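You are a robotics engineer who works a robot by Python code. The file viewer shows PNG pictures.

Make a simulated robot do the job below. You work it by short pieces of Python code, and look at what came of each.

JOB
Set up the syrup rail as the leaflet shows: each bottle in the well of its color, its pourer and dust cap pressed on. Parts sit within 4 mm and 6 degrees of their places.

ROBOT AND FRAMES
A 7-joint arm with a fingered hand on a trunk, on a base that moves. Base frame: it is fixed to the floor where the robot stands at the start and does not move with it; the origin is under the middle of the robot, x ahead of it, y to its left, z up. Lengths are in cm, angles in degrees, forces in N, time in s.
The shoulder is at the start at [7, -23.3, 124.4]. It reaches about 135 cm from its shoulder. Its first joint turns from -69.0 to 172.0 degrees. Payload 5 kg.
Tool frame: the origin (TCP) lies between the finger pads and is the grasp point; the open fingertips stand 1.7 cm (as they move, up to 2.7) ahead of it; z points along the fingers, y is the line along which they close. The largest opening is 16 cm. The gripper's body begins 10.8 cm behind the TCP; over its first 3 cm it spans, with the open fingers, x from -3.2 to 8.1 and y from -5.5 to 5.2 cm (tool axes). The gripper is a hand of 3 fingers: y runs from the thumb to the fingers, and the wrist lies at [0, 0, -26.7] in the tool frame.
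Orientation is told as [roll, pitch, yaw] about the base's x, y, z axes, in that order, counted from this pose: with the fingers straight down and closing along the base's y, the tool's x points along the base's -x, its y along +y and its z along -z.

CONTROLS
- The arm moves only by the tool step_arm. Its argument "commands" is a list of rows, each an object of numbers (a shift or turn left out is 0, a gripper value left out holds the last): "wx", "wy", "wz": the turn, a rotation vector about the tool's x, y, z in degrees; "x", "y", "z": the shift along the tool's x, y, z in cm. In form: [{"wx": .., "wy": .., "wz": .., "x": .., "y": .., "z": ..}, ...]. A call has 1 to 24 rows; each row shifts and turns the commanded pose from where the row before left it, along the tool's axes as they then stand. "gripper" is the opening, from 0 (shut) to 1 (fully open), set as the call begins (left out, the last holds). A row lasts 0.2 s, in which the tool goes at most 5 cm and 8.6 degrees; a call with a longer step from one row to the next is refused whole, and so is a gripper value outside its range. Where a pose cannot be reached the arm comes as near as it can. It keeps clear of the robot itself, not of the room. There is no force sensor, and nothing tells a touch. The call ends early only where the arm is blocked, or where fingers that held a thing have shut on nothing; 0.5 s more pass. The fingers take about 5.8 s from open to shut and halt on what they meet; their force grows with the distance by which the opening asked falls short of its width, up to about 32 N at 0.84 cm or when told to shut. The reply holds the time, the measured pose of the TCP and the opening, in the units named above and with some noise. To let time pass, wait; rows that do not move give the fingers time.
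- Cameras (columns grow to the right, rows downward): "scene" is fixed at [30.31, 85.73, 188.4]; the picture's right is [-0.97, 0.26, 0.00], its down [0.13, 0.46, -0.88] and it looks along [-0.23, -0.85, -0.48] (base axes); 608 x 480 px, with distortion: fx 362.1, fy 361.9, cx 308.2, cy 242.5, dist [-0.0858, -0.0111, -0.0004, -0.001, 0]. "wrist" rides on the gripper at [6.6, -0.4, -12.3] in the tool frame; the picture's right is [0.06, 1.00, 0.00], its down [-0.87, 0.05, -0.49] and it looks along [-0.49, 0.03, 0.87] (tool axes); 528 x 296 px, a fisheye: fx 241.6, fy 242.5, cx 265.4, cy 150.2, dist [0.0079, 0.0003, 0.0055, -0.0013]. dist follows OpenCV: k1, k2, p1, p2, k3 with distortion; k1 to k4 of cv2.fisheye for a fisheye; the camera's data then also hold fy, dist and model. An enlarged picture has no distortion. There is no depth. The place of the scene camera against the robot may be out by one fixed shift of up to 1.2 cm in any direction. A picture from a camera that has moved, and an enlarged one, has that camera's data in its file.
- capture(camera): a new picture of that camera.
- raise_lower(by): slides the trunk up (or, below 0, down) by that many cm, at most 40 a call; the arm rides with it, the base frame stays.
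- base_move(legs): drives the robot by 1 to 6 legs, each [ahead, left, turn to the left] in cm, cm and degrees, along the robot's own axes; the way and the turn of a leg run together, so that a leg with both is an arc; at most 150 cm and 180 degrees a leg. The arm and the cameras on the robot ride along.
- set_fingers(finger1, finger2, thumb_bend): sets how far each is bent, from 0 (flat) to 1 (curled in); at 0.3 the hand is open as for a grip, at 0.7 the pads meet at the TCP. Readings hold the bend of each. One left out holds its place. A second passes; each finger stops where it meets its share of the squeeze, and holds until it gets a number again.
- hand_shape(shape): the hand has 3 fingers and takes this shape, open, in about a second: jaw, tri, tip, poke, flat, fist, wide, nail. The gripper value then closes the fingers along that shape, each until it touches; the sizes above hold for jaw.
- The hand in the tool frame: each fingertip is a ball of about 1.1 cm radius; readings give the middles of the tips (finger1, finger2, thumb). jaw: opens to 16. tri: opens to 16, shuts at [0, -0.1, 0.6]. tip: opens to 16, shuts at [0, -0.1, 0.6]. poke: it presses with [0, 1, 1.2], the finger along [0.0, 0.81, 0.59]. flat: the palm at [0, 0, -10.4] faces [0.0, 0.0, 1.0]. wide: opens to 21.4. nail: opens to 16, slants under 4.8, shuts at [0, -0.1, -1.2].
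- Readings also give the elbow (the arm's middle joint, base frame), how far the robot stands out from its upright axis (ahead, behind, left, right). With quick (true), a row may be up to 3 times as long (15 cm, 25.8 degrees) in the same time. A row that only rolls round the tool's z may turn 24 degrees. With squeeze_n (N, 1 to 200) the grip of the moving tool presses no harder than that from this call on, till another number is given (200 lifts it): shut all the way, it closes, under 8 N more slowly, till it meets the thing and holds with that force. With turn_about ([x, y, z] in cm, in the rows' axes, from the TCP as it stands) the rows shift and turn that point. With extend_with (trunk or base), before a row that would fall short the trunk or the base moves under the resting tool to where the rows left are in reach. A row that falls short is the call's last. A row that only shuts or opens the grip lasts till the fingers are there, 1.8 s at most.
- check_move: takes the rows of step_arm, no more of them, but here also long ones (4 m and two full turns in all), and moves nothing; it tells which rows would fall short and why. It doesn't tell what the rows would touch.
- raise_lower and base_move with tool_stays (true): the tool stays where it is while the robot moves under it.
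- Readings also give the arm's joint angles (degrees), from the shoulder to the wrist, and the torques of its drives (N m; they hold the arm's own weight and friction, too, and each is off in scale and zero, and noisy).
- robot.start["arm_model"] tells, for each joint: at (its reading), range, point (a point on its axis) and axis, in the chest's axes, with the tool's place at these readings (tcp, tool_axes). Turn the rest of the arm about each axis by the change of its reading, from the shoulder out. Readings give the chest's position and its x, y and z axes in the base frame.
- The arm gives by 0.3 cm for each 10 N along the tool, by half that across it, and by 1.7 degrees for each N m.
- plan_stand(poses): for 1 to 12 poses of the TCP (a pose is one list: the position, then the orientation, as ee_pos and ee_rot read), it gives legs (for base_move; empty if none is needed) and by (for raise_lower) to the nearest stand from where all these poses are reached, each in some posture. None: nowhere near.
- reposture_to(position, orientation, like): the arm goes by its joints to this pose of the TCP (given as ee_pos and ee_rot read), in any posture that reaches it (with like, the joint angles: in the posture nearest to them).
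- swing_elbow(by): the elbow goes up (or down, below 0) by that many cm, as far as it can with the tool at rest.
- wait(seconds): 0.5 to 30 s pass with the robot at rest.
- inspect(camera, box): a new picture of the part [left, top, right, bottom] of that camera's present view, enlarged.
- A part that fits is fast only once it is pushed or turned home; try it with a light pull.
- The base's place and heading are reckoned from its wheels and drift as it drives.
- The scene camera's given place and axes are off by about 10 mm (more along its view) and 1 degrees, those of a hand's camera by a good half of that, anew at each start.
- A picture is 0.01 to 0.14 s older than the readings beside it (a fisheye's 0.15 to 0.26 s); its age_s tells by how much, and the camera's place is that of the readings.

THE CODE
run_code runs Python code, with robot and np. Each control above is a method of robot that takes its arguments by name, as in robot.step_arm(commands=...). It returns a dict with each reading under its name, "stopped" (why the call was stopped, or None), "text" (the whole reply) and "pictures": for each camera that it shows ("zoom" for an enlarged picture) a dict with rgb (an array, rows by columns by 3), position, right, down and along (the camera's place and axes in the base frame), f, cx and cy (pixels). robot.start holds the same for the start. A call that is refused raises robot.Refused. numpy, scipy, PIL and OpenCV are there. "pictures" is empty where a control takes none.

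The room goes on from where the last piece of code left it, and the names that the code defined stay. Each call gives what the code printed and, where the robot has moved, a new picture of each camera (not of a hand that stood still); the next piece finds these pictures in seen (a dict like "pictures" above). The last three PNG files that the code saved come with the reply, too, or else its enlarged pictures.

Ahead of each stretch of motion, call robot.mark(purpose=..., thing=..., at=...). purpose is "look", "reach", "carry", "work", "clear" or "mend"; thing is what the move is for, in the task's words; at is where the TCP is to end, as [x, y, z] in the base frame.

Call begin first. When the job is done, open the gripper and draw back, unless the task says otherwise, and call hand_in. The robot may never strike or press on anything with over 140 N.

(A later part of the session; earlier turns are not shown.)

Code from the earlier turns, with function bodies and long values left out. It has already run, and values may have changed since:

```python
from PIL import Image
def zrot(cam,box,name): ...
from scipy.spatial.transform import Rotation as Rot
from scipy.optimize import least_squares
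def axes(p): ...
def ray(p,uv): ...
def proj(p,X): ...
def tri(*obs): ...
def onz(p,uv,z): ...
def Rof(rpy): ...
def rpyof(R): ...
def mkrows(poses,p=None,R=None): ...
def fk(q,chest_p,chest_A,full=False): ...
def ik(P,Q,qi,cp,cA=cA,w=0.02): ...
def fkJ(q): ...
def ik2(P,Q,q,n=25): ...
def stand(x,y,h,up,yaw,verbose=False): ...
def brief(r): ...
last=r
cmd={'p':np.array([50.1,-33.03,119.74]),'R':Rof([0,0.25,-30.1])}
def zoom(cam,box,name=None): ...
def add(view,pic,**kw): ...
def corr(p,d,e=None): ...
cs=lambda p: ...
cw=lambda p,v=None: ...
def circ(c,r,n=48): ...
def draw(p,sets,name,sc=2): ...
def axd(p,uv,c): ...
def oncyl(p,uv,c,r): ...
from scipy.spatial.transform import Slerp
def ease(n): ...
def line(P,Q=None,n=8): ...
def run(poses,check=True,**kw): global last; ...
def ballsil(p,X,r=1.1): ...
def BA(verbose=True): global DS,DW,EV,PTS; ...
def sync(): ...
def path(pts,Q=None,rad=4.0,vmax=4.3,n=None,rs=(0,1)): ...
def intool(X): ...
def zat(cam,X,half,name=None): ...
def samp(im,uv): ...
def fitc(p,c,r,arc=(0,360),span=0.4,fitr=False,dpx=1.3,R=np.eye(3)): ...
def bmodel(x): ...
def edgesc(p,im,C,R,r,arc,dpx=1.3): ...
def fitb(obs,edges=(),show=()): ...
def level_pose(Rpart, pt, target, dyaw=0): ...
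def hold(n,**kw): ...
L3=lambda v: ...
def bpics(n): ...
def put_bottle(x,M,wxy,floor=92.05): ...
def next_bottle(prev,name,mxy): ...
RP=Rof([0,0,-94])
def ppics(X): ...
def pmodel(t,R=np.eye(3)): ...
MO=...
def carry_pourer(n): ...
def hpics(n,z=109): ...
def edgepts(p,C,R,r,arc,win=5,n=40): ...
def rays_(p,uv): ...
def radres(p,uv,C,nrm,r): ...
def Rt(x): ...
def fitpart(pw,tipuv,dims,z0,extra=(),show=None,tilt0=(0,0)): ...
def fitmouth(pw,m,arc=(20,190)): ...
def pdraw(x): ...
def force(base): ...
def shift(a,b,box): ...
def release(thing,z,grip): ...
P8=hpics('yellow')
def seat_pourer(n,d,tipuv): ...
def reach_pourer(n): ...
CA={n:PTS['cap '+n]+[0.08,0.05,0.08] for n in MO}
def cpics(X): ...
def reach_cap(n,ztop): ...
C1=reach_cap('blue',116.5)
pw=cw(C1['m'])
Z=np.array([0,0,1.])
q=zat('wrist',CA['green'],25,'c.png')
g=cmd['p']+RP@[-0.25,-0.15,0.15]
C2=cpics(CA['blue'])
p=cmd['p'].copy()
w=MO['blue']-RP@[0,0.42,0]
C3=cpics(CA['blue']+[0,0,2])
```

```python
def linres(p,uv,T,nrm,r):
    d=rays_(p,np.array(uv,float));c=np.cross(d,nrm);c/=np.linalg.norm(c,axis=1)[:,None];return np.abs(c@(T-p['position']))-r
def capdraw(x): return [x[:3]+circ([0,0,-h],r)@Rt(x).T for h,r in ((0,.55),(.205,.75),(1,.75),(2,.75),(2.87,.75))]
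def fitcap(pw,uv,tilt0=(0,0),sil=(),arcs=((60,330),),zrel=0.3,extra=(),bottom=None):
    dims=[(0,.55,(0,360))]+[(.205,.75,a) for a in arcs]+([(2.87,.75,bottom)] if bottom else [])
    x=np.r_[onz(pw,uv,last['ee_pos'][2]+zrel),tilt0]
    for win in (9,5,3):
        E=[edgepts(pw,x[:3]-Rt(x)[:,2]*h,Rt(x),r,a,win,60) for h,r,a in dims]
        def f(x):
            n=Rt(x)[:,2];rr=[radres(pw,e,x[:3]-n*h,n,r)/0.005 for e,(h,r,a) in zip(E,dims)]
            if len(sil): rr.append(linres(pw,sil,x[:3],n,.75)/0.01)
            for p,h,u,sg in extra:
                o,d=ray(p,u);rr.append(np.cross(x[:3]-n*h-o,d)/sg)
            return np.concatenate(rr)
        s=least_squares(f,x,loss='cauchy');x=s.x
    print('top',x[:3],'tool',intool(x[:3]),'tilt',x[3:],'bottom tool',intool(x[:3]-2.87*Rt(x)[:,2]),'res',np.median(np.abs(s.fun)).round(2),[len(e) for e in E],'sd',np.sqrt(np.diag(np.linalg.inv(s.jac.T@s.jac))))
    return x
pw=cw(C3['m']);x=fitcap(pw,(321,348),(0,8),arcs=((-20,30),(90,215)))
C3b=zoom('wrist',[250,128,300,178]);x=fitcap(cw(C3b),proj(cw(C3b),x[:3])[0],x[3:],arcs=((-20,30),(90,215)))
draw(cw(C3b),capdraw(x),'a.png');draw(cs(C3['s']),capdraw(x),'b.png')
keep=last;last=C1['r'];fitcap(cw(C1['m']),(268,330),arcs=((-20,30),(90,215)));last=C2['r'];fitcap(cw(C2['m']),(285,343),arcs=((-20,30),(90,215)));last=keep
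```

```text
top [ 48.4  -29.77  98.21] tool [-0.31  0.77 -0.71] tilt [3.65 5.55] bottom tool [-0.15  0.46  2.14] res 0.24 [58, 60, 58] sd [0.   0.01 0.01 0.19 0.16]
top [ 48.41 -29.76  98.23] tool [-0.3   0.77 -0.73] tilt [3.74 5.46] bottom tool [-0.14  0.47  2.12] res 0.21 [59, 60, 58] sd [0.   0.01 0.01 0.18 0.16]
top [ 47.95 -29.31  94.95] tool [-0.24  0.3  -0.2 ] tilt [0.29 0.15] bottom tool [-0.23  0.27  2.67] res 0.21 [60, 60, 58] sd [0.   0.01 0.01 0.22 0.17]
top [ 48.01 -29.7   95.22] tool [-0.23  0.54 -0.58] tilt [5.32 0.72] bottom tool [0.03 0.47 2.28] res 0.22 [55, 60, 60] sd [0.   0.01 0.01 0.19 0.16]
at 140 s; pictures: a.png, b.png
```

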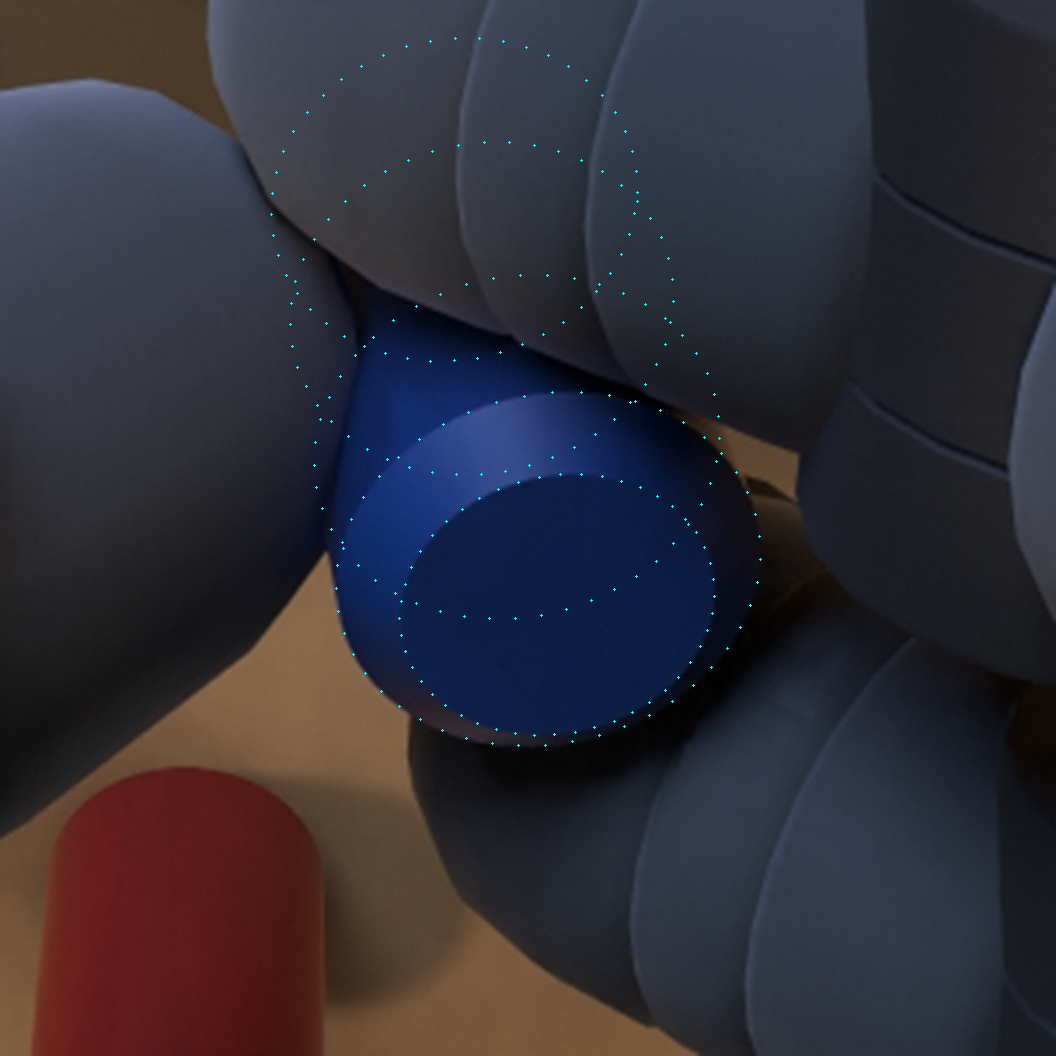

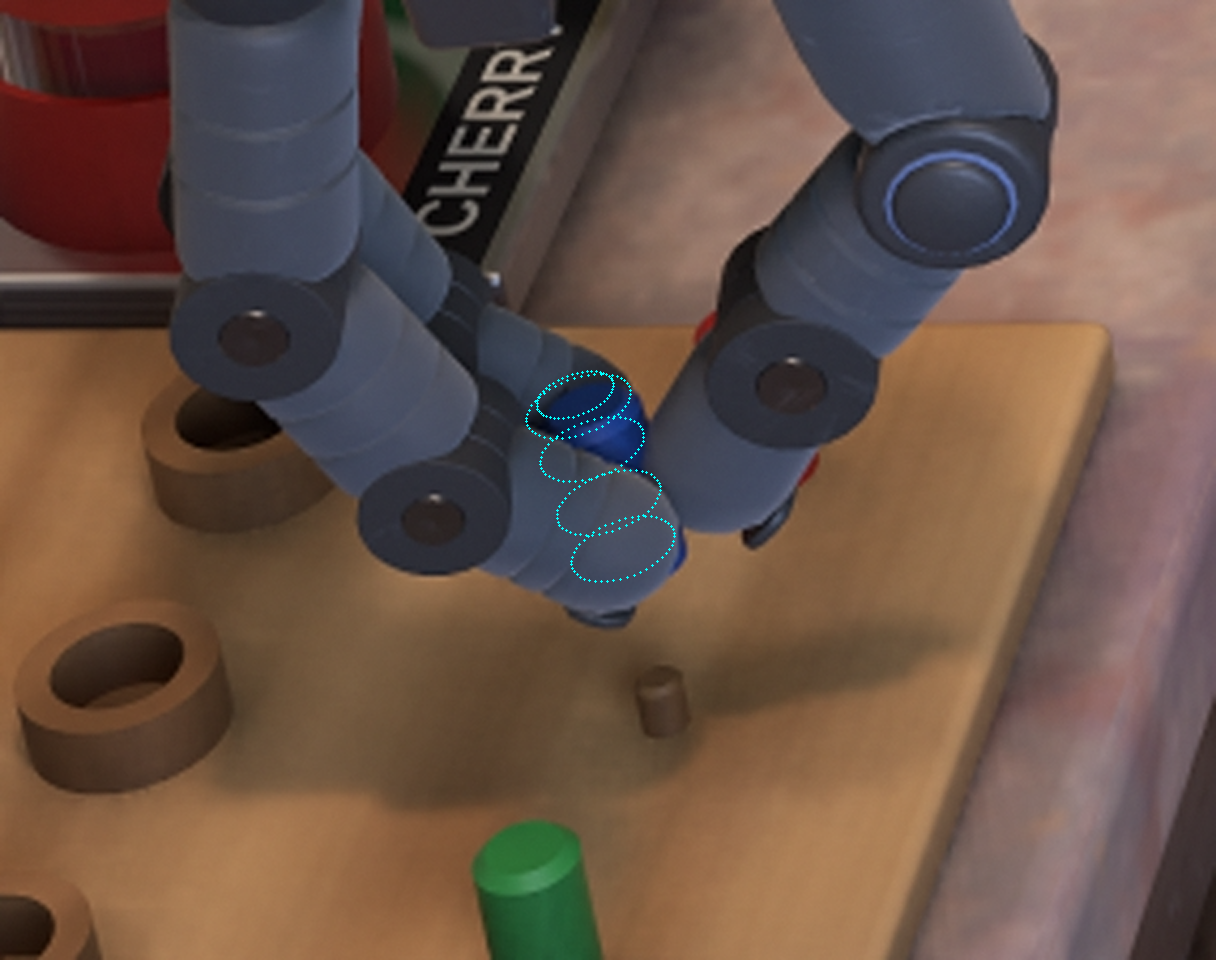

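```python
def cap_pose(x,target):
    # hand pose that stands the held cap upright with its open end on target
    return level_pose(Rt(x),x[:3]-2.87*Rt(x)[:,2],target)
def carry_cap(n,x):
    sync();p=cmd['p'].copy();P,Q=cap_pose(x,[MO[n][0],MO[n][1],115.2]);print(P,rpyof(Q))
    robot.mark(purpose='carry',thing=n+' dust cap',at=L3([P[0],P[1],112.5]))
    run(path([[p[0],p[1],116.5],P],Q,rad=7,rs=(.1,.8)))
    d={};d['c']=zoom('wrist',[245,125,300,180]);d['m']=zoom('wrist',[200,60,325,185],'a.png');d['s']=zat('scene',[MO[n][0],MO[n][1],113],18,'b.png');d['r']=last;return d
C4=carry_cap('blue',x)
Image.fromarray(C4['c']['rgb']).save('c.png')
```

```text
[ 50.28 -67.32 117.25] [  5.71  -3.34 -94.17]
t 144.4 pos [50.09, -67.2, 117.32] rot [5.9, -3.4, -94.0] grip 0.0 stopped None
  q [121.5, 37.6, -123.2, 92.8, -72.1, 17.9, 116.2] tau [52.8, -8.11, 20.03, -4.78, 1.17, -0.05, 0.1] tips [[1.5, 0.58, 0.56], [-1.53, 1.41, 0.72], [0.01, -1.05, 0.45]] chest [-9.27, 1.62, 138.42]
  cmd [ 50.28 -67.32 117.25] [  5.71  -3.34 -94.17] err [-0.19  0.12  0.07]
at 144 s; pictures: scene, wrist, a.png, b.png, c.png
```

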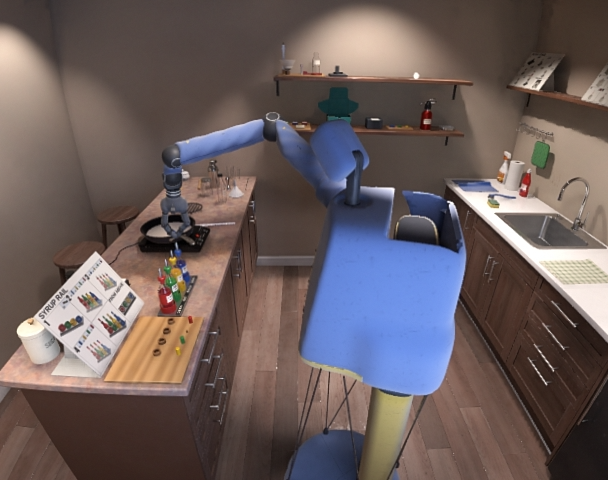

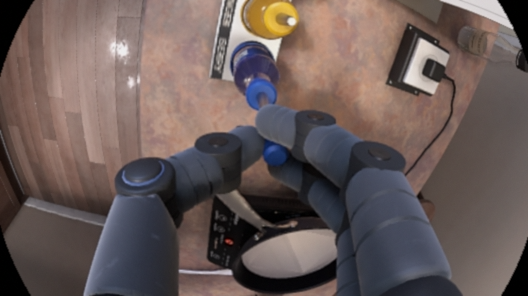

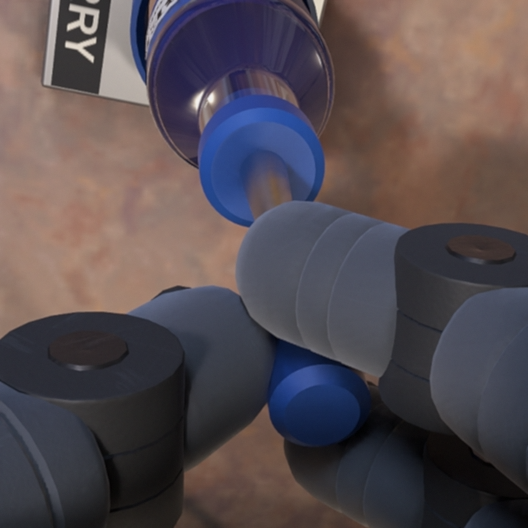

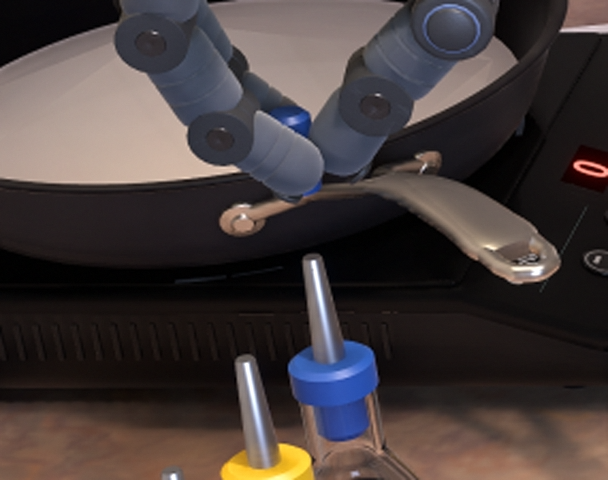

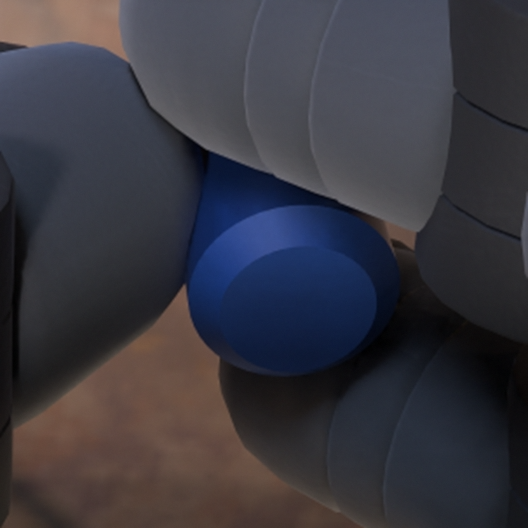

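```python
ARC=((-20,30),(90,215))
x=fitcap(cw(C4['c']),(298,310),arcs=ARC,zrel=.7)
def fitcollar(n,name=None,arcs=((-15,235),)):
    c0=np.r_[MO[n][:2],108.2];pw=cw(zat('wrist',c0,26))
    c=fitc(pw,c0,1.40,arc=arcs[0],span=.3)[0]
    for win in (7,4):
        dims=[(0,1.40,a) for a in arcs]+[(-.2,1.155,a) for a in arcs]
        E=[edgepts(pw,c-Z*h,np.eye(3),r,a,win,60) for h,r,a in dims]
        s=least_squares(lambda y:np.concatenate([radres(pw,e,y-Z*h,Z,r)/.008 for e,(h,r,a) in zip(E,dims)]),c,loss='cauchy');c=s.x
    print(n,'collar',c,'res',np.median(np.abs(s.fun)).round(2),'ray at z=108.2',onz(pw,proj(pw,c)[0],108.2))
    if name: draw(pw,[circ(c,1.4),circ(c+.2*Z,1.155),circ(c-Z,1.4)],name)
    return c
c=fitcollar('blue','a.png');print('cap end',x[:3]-2.87*Rt(x)[:,2])
q=cw(zat('wrist',np.r_[MO['yellow'][:2],110],22,'c.png'));print(fitc(q,np.r_[MO['yellow'][:2],112.35],.275,span=.3,fitr=True));fitcollar('yellow',arcs=((0,360),))
pS=cs(C4['s']);print('scene tip',onz(pS,(313,257),112.33),'cap top',onz(pS,(288,113),x[2]))
draw(pS,capdraw(x)+[circ(c,1.4),circ(c+4.1*Z,.275)],'b.png')
```

```text
top [ 50.93 -67.46 118.04] tool [-0.25  0.92 -0.61] tilt [ 2.28 -0.76] bottom tool [0.04 0.66 2.23] res 0.23 [55, 60, 60] sd [0.   0.01 0.01 0.19 0.14]
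blue collar [ 50.92 -67.21 108.9 ] res 0.22 ray at z=108.2 [ 50.98 -67.47 108.2 ]
cap end [ 50.96 -67.35 115.17]
(array([ 52.75, -60.43, 112.35]), np.float64(0.28327372385453886), np.float64(12.883683067667057))
yellow collar [ 52.61 -60.39 108.03] res 1.26 ray at z=108.2 [ 52.58 -60.38 108.2 ]
scene tip [ 50.83 -67.57 112.33] cap top [ 50.76 -67.39 118.04]
at 144 s; pictures: a.png, c.png, b.png
```

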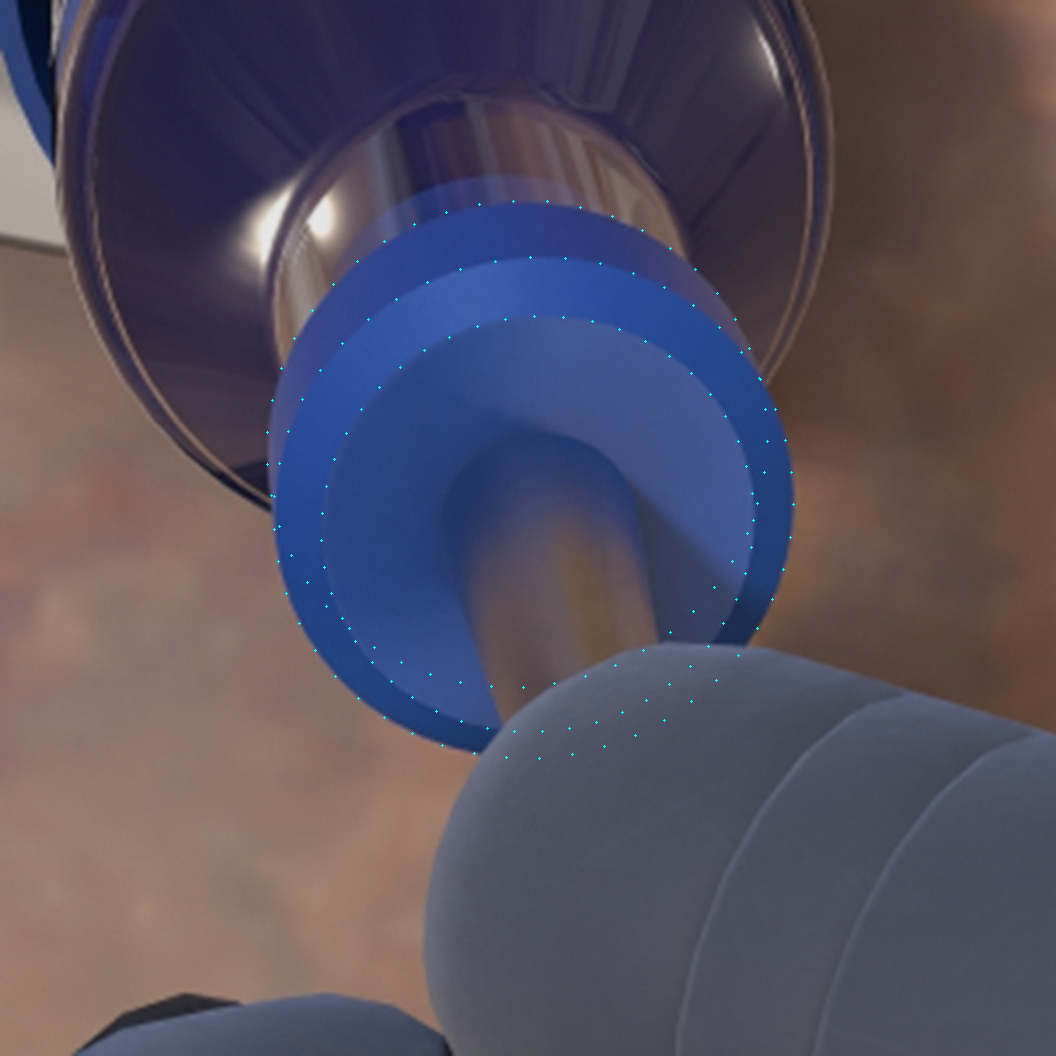

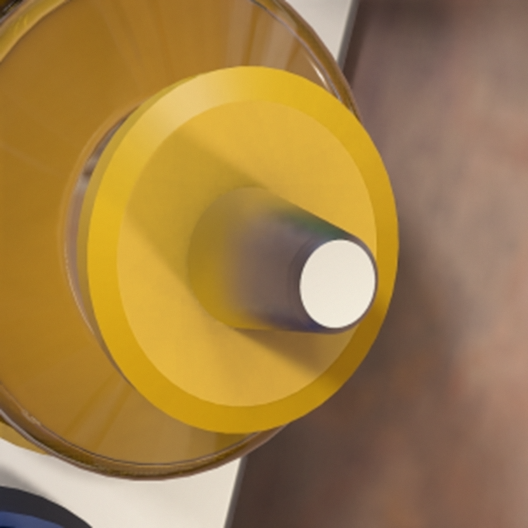

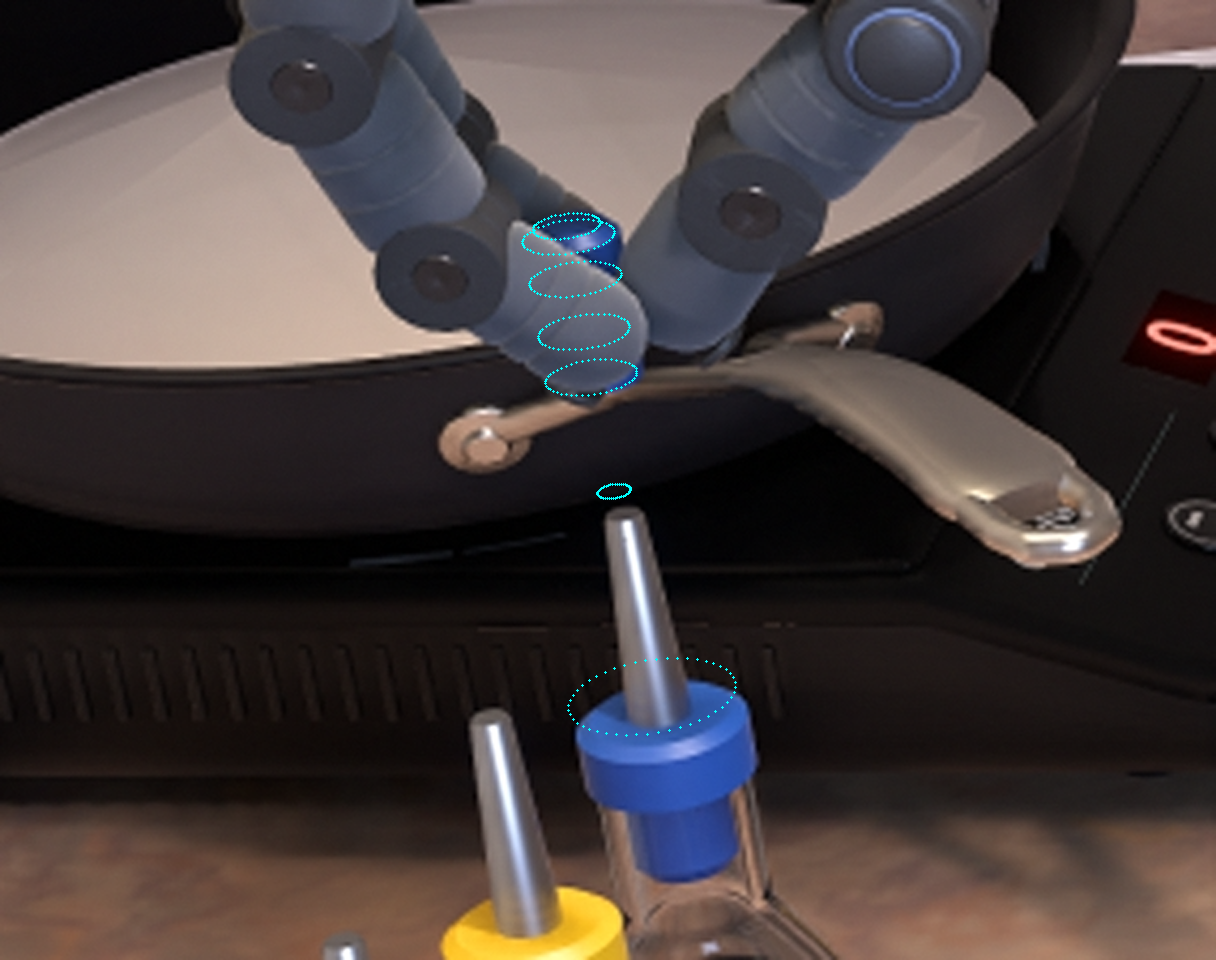

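```python
def fitcollar(n,name=None,arcs=((-15,235),)):
    c0=np.r_[MO[n][:2],108.15];pw=cw(zat('wrist',c0,26))
    c=fitc(pw,c0+.2*Z,1.2,arc=arcs[0],span=.22)[0]-.2*Z
    for win in (7,4):
        dims=[(0,1.45,a) for a in arcs]+[(-.2,1.2,a) for a in arcs]
        E=[edgepts(pw,c-Z*h,np.eye(3),r,a,win,60) for h,r,a in dims]
        s=least_squares(lambda y:np.concatenate([radres(pw,e,y-Z*h,Z,r)/.008 for e,(h,r,a) in zip(E,dims)]),c,loss='cauchy');c=s.x
    print(n,'collar',c,'res',np.median(np.abs(s.fun)).round(2),'ray at z=108.15',onz(pw,proj(pw,c)[0],108.15))
    if name: draw(pw,[circ(c,1.45),circ(c+.2*Z,1.2),circ(c-Z,1.45),circ(c+4.2*Z,.285),circ(c+2.2*Z,.44),circ(c+.2*Z,.53)],name)
    return c
c=fitcollar('blue','a.png');cy=fitcollar('yellow','c.png',arcs=((0,360),))
draw(pS,capdraw(x)+[circ(c,1.45),circ(c+4.2*Z,.285),circ(cy,1.45),circ(cy+4.2*Z,.285)],'b.png')
print(P8['r']['pictures'].keys())
```

```text
blue collar [ 50.98 -67.49 108.15] res 0.25 ray at z=108.15 [ 50.98 -67.49 108.15]
yellow collar [ 52.74 -60.42 108.16] res 0.17 ray at z=108.15 [ 52.74 -60.42 108.15]
dict_keys([])
at 144 s; pictures: a.png, c.png, b.png
```

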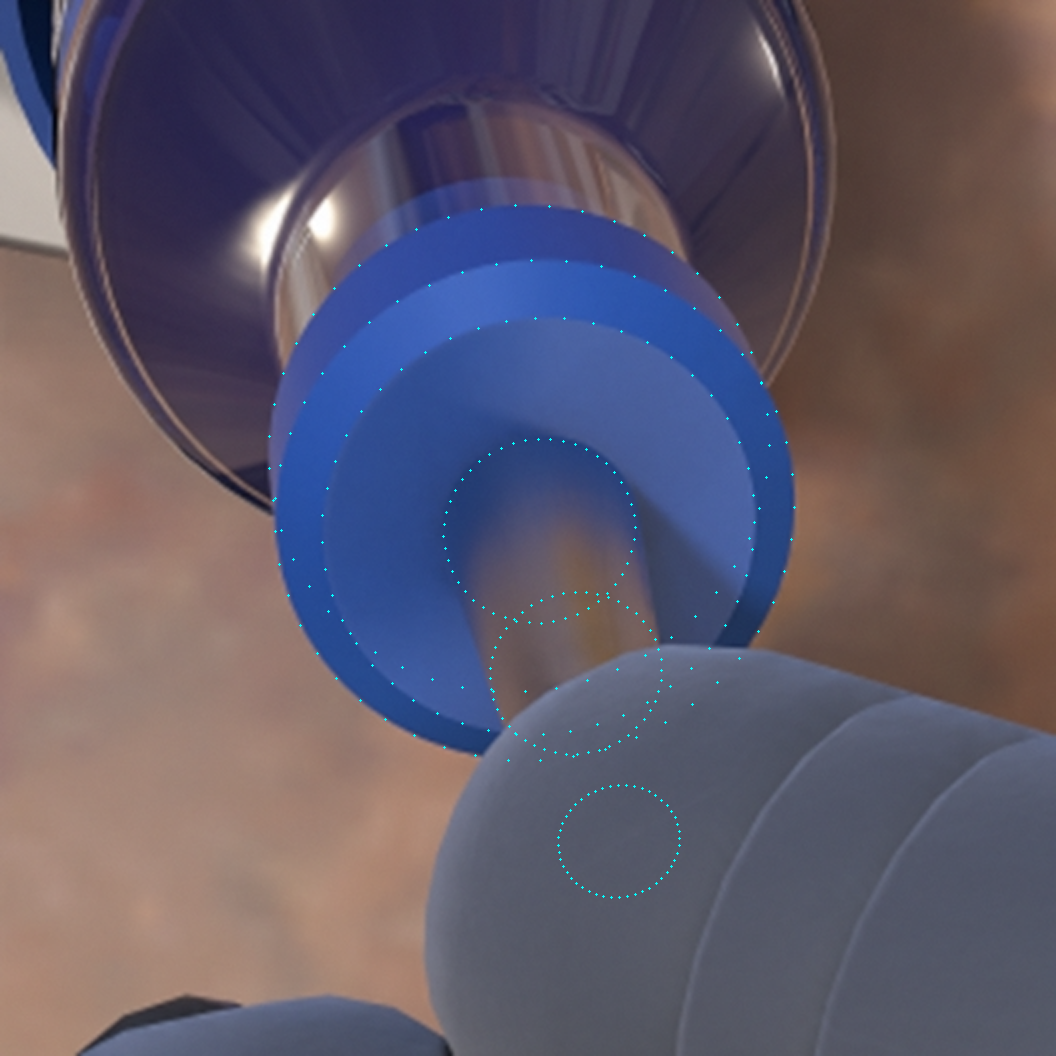

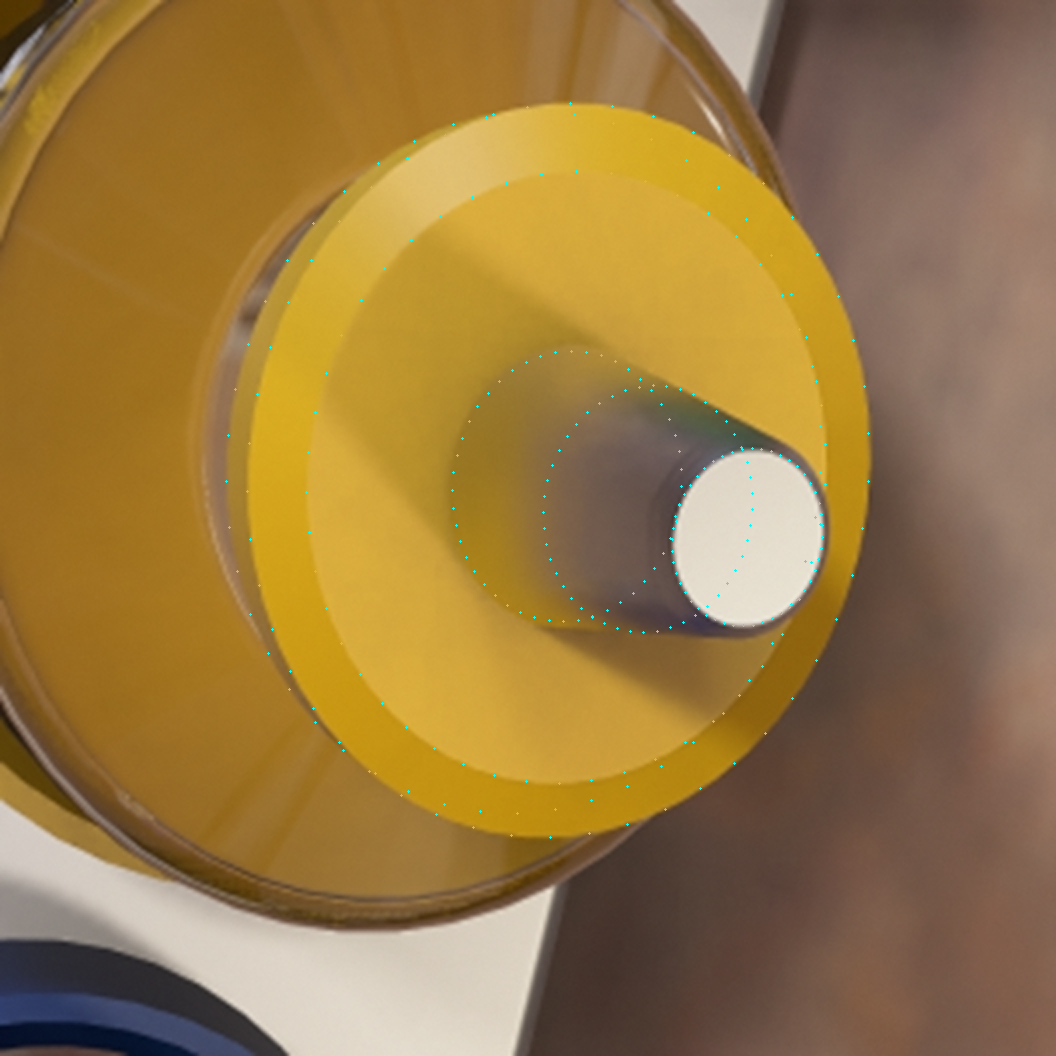

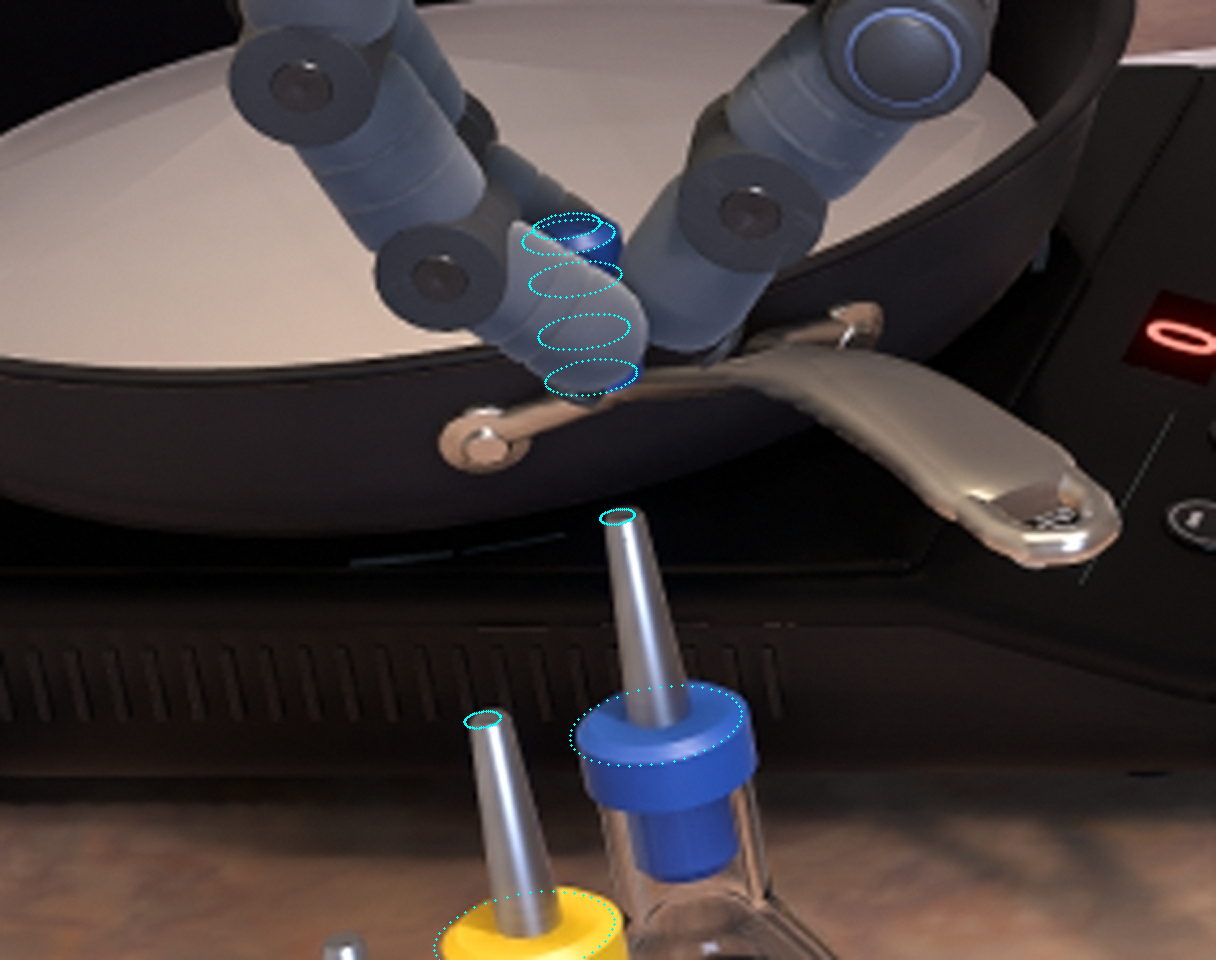

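```python
MO['yellow'][:2]=cy[:2];MO['blue'][:2]=c[:2]
def slip_cap(x,c,zend):
    sync();P,Q=cap_pose(x,[c[0],c[1],112.8]);print(P,rpyof(Q))
    sl=Slerp([0,1],Rot.from_matrix([cmd['R'],Q]))
    pp=[(cmd['p']+(P-cmd['p'])*[a,a,b],sl(a).as_matrix()) for a,b in ((.35,.12),(.8,.4),(1,.72),(1,1))]
    n=int(np.ceil((112.8-zend)/0.45))
    pp+=[(P+[0,0,(zend-112.8)*s],Q) for s in np.arange(1,n+1)/n]
    return run(pp)
def kpics(n,z=112):
    d={};d['c']=zoom('wrist',[245,125,300,180],'a.png');d['s']=zat('scene',[MO[n][0],MO[n][1],z],18,'b.png');d['r']=last;return d
def track(d,xt):
    # xt: the cap's top and axis in the tool frame at the last fit
    R=Rof(last['ee_rot']);T=last['ee_pos']+R@xt[0];n=R@xt[1];pw=cw(d['c'])
    Rr=Rot.from_rotvec([-n[1],n[0],0]).as_matrix()
    T=fitc(pw,T,.55,span=.3,R=Rr)[0]
    return fitcap(pw,proj(pw,T)[0],np.degrees([-n[1],n[0]]),arcs=ARC,zrel=T[2]-last['ee_pos'][2])
def keepx(x): return intool(x[:3]),Rof(last['ee_rot']).T@Rt(x)[:,2]
xt=keepx(x)
slip_cap(x,c,111.2);print('force',force(C4['r']))
C5=kpics('blue');x=track(C5,xt)
```

```text
[ 50.14 -67.26 114.95] [  5.11  -5.67 -94.12]
t 146.3 pos [50.17, -67.33, 113.38] rot [5.2, -5.6, -94.1] grip 0.0 stopped None
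  q [119.4, 36.8, -124.5, 93.7, -70.6, 14.3, 117.6] tau [54.83, -7.84, 22.01, -4.15, 1.19, -0.24, 0.27] tips [[1.5, 0.58, 0.56], [-1.53, 1.41, 0.72], [0.01, -1.05, 0.45]] chest [-9.25, 1.6, 138.39]
  cmd [ 50.14 -67.26 113.35] [  5.11  -5.67 -94.12] err [ 0.03 -0.07  0.03]
force -2.7
top [ 51.01 -67.74 114.15] tool [-0.43  0.93 -0.65] tilt [ 0.22 -0.12] bottom tool [-0.14  0.68  2.19] res 0.25 [51, 60, 59] sd [0.   0.01 0.01 0.2  0.15]
at 146 s; pictures: scene, wrist, a.png, b.png
```

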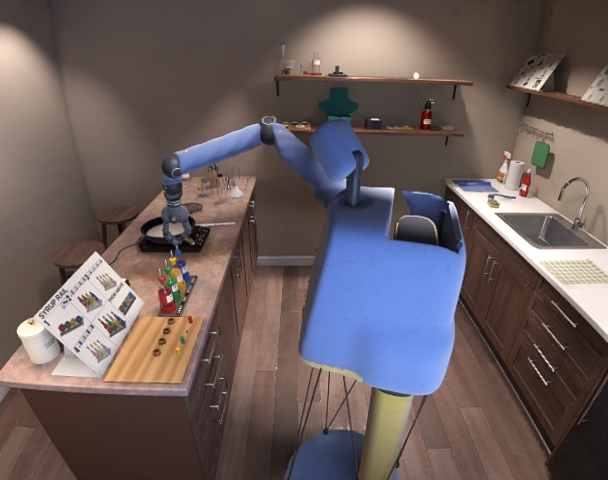

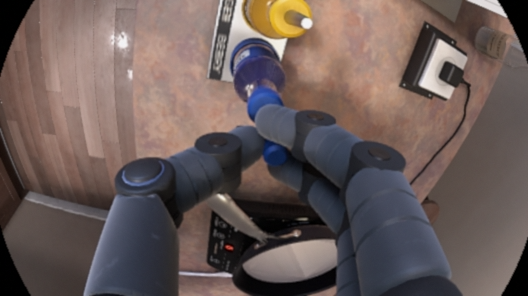

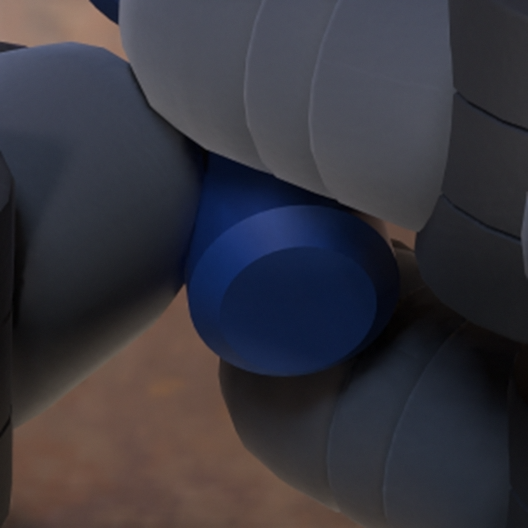

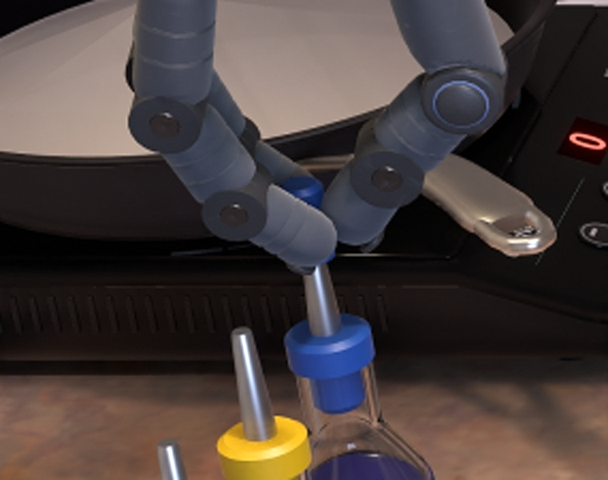

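```python
xt=keepx(x);g=cmd['p']+[0,0,-1.35]
robot.mark(purpose='work',thing='blue dust cap',at=L3(g))
run(line(g,n=5));print('force',force(C5['r']))
C6=kpics('blue');x=track(C6,xt);print(shift(C5['s'],C6['s'],(298,176,324,196)))
```

```text
t 147.8 pos [50.15, -67.38, 112.25] rot [5.3, -5.6, -94.1] grip 0.0 stopped None
  q [118.4, 37.0, -124.4, 93.8, -70.0, 13.5, 117.7] tau [49.54, -8.77, 19.84, -5.64, 1.36, -0.22, 0.31] tips [[1.46, 0.43, 0.43], [-1.5, 1.19, 0.62], [-0.01, -0.67, 0.23]] chest [-9.32, 1.65, 138.39]
  cmd [ 50.14 -67.26 112.  ] [  5.11  -5.67 -94.12] err [ 0.01 -0.12  0.25]
force 5.7
top [ 51.08 -67.6  113.52] tool [-0.28  1.05 -1.15] tilt [ 0.88 -0.21] bottom tool [0.04 0.79 1.69] res 0.22 [58, 56, 58] sd [0.   0.01 0.01 0.19 0.14]
(-4, 16, 0.89)
at 148 s; pictures: scene, wrist, a.png, b.png
```

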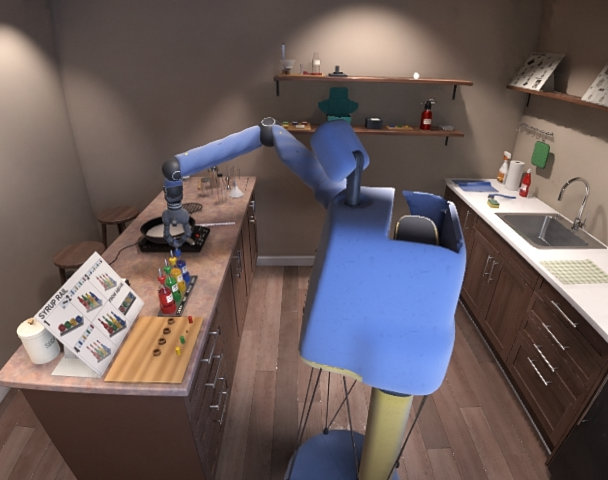

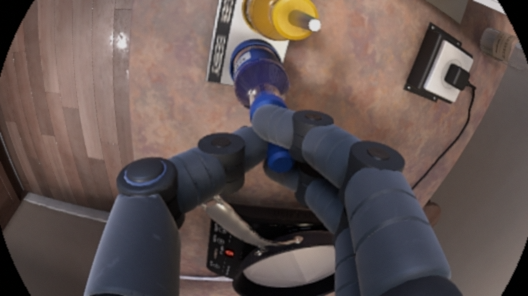

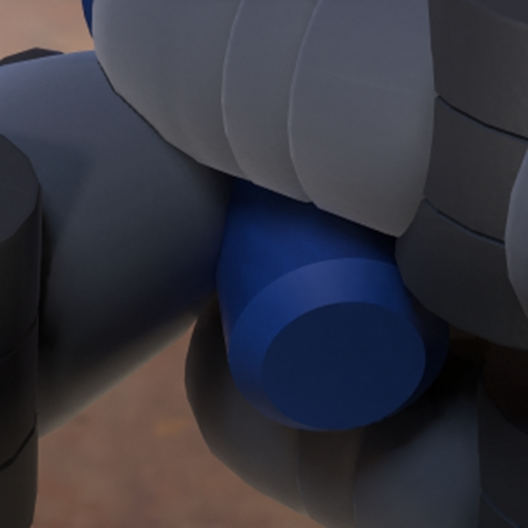

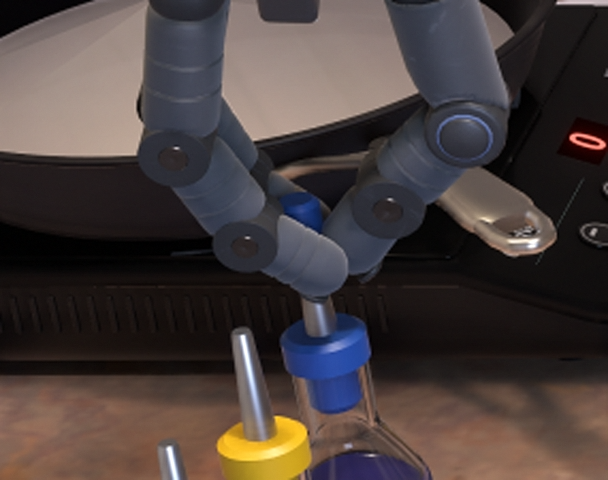

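```python
xt=keepx(x);g=cmd['p']+[-0.12,0,0.65]
robot.mark(purpose='work',thing='blue dust cap',at=L3(g))
run(line(g,n=3));print('force',force(C5['r']))
C7=kpics('blue');x=track(C7,xt)
print('cap',shift(C6['s'],C7['s'],(288,190,322,214)),'collar',shift(C6['s'],C7['s'],(280,335,380,415)),'finger',shift(C6['s'],C7['s'],(215,220,280,270)))
```

```text
t 148.7 pos [50.06, -67.34, 112.68] rot [5.2, -5.6, -94.1] grip 0.0 stopped None
  q [118.7, 37.1, -124.2, 93.9, -70.4, 13.7, 117.7] tau [53.83, -8.11, 19.77, -7.07, 1.18, -0.12, 0.26] tips [[1.46, 0.43, 0.43], [-1.5, 1.19, 0.62], [-0.01, -0.67, 0.23]] chest [-9.29, 1.62, 138.39]
  cmd [ 50.02 -67.26 112.65] [  5.11  -5.67 -94.12] err [ 0.04 -0.08  0.03]
force 1.4
top [ 50.96 -67.55 113.99] tool [-0.28  1.02 -1.2 ] tilt [ 1.2 -1.3] bottom tool [0.07 0.83 1.65] res 0.3 [59, 50, 57] sd [0.   0.01 0.01 0.2  0.15]
cap (4, -11, 0.93) collar (3, 0, 0.97) finger (3, -13, 0.98)
at 149 s; pictures: scene, wrist, a.png, b.png
```

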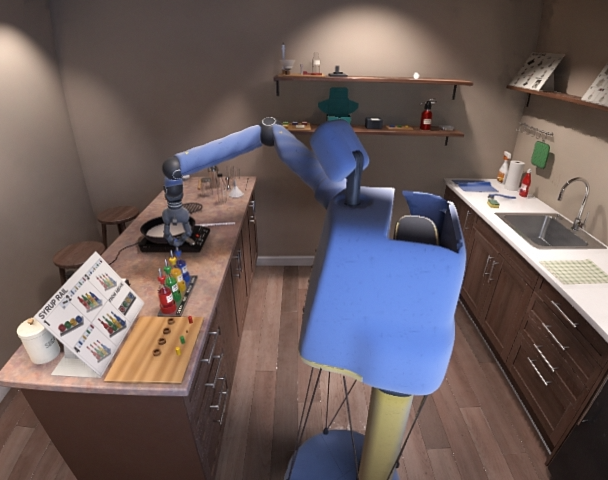

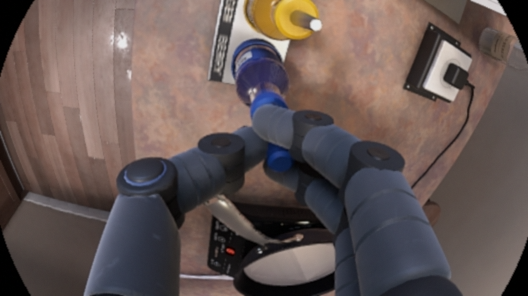

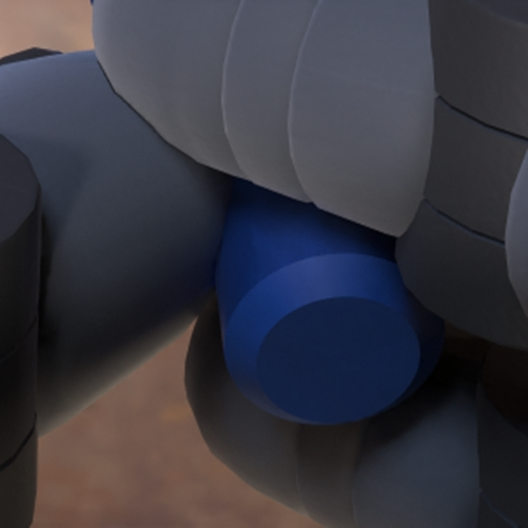

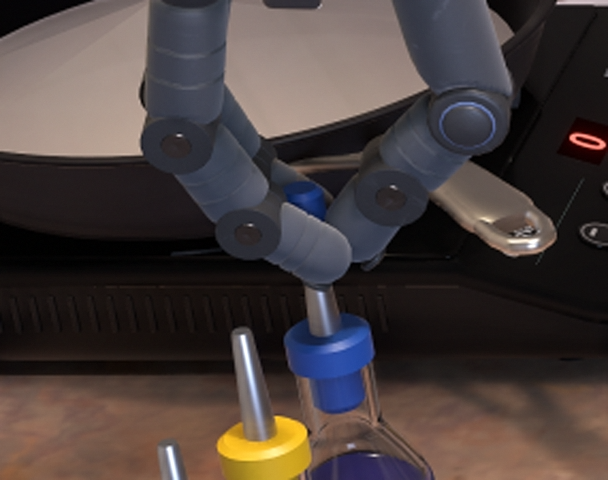

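```python
import glob
fs=sorted(glob.glob('*zoom.png'));print(fs[:12])
im=Image.open([f for f in fs if f.startswith('008')][0]).rotate(180)
im.crop((140,95,390,285)).resize((1250,950),Image.BICUBIC).save('a.png')
print(last['bend'])
```

```text
[]
Traceback (most recent call last):
  File "code70", line 4, in <module>
    im=Image.open([f for f in fs if f.startswith('008')][0]).rotate(180)
                  ~~~~~~~~~~~~~~~~~~~~~~~~~~~~~~~~~~~~~~^^^
IndexError: list index out of range
at 149 s; pictures: none, as the robot has not moved
```

```python
q=zoom('scene',[95,308,125,335],'a.png')
q=zoom('wrist',[470,0,528,40],'b.png')
print(last['bend'])
```

```text
[0.73, 0.7, 0.71]
at 149 s; pictures: a.png, b.png
```

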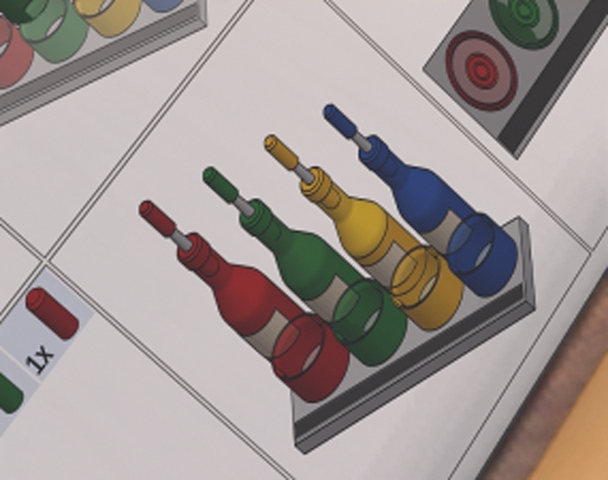

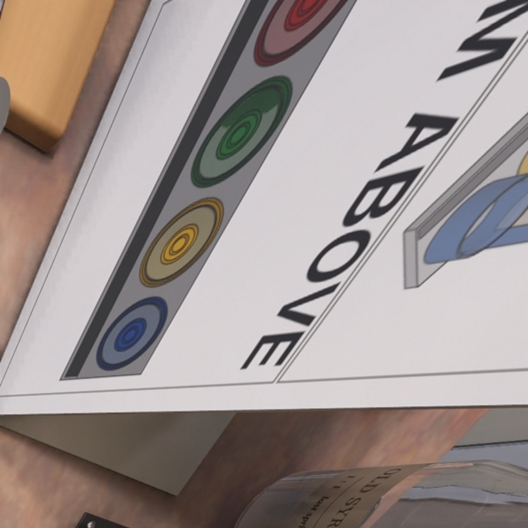

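```python
robot.mark(purpose='work',thing='blue dust cap',at=L3(cmd['p']))
xt=keepx(x)
hold(1,gripper=0,squeeze_n=24);print(last['bend'])
C8=kpics('blue');x=track(C8,xt)
print('collar',shift(C5['s'],C8['s'],(280,335,380,415)))
```

```text
t 149.4 pos [50.04, -67.34, 112.67] rot [5.2, -5.6, -94.1] grip 0.0 stopped None
  q [118.7, 37.1, -124.2, 93.9, -70.5, 13.7, 117.7] tau [54.92, -7.34, 18.28, -6.1, 0.96, -0.19, 0.05] tips [[1.55, -0.05, 0.2], [-1.56, 0.5, 0.37], [0.06, -0.21, 0.1]] chest [-9.28, 1.61, 138.39]
  cmd [ 50.02 -67.26 112.65] [  5.11  -5.67 -94.12] err [ 0.02 -0.08  0.02]
[0.74, 0.72, 0.73]
top [ 51.16 -67.49 114.28] tool [-0.23  1.27 -1.49] tilt [  6.49 -10.54] bottom tool [0.4  1.52 1.3 ] res 0.67 [47, 49, 45] sd [0.   0.01 0.01 0.2  0.22]
collar (-14, 0, 0.76)
at 149 s; pictures: scene, wrist, a.png, b.png
```

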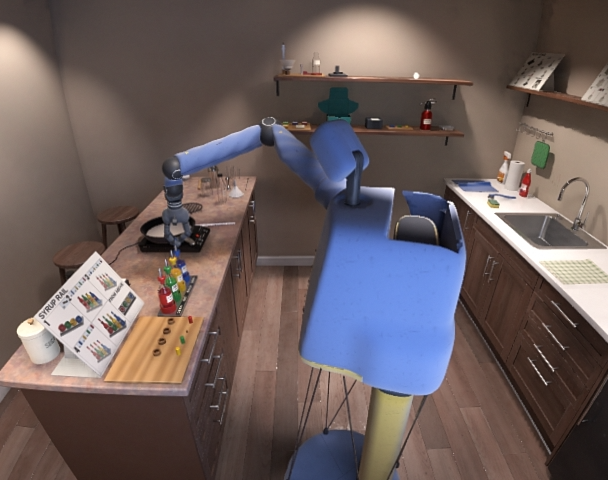

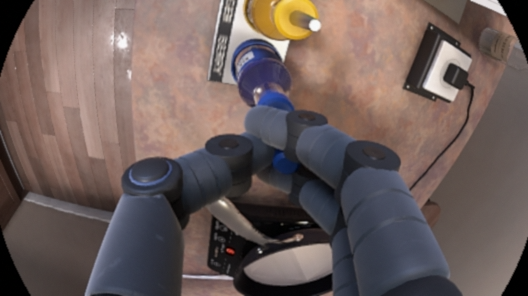

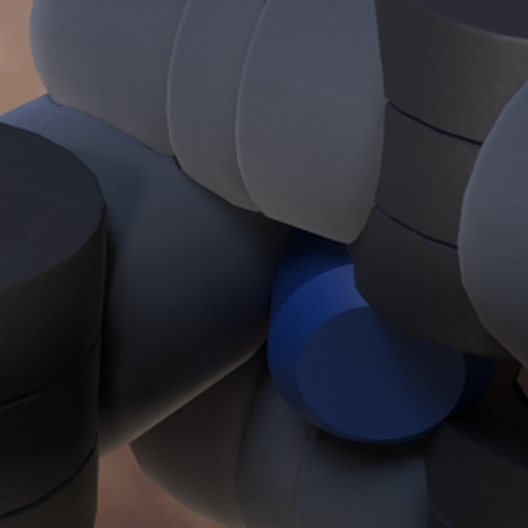

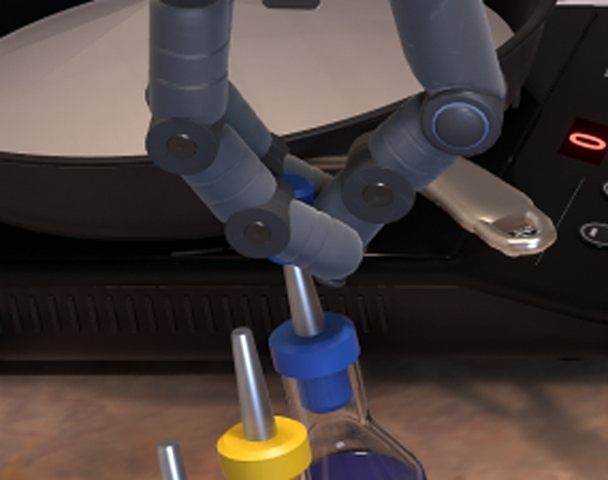

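```python
g=cmd['p']+[-0.65,0,-0.45]
robot.mark(purpose='mend',thing='blue dust cap',at=L3(g))
run(line(g,n=3))
def fingers(**kw):
    global last
    r=robot.set_fingers(**kw);last=r;brief(r);print('  bend',r['bend']);return r
fingers(finger2=0.65,thumb_bend=0.65)
C9=kpics('blue');print('collar',shift(C5['s'],C9['s'],(280,335,380,415)))
```

```text
t 150.5 pos [49.42, -67.39, 112.36] rot [5.3, -5.6, -94.1] grip 0.0 stopped None
  q [118.7, 37.7, -124.2, 94.8, -70.4, 13.2, 117.9] tau [51.35, -8.58, 20.51, -4.55, 1.38, -0.08, 0.2] tips [[1.5, 0.03, 0.31], [-1.46, 0.7, 0.43], [0.05, -0.19, 0.28]] chest [-9.31, 1.64, 138.39]
  cmd [ 49.37 -67.26 112.2 ] [  5.11  -5.67 -94.12] err [ 0.05 -0.13  0.16]
t 151.8 pos [49.47, -67.33, 112.36] rot [5.2, -5.6, -94.1] grip 0.08 stopped None
  q [118.6, 37.7, -124.2, 94.8, -70.4, 13.2, 117.9] tau [52.59, -8.56, 20.6, -4.04, 0.78, -0.18, 0.52] tips [[1.5, -0.89, -0.02], [-1.47, 2.19, 0.79], [0.04, -1.35, 0.12]] chest [-9.27, 1.61, 138.39]
  bend [0.77, 0.64, 0.67]
collar (2, -1, 0.74)
at 152 s; pictures: scene, wrist, a.png, b.png
```

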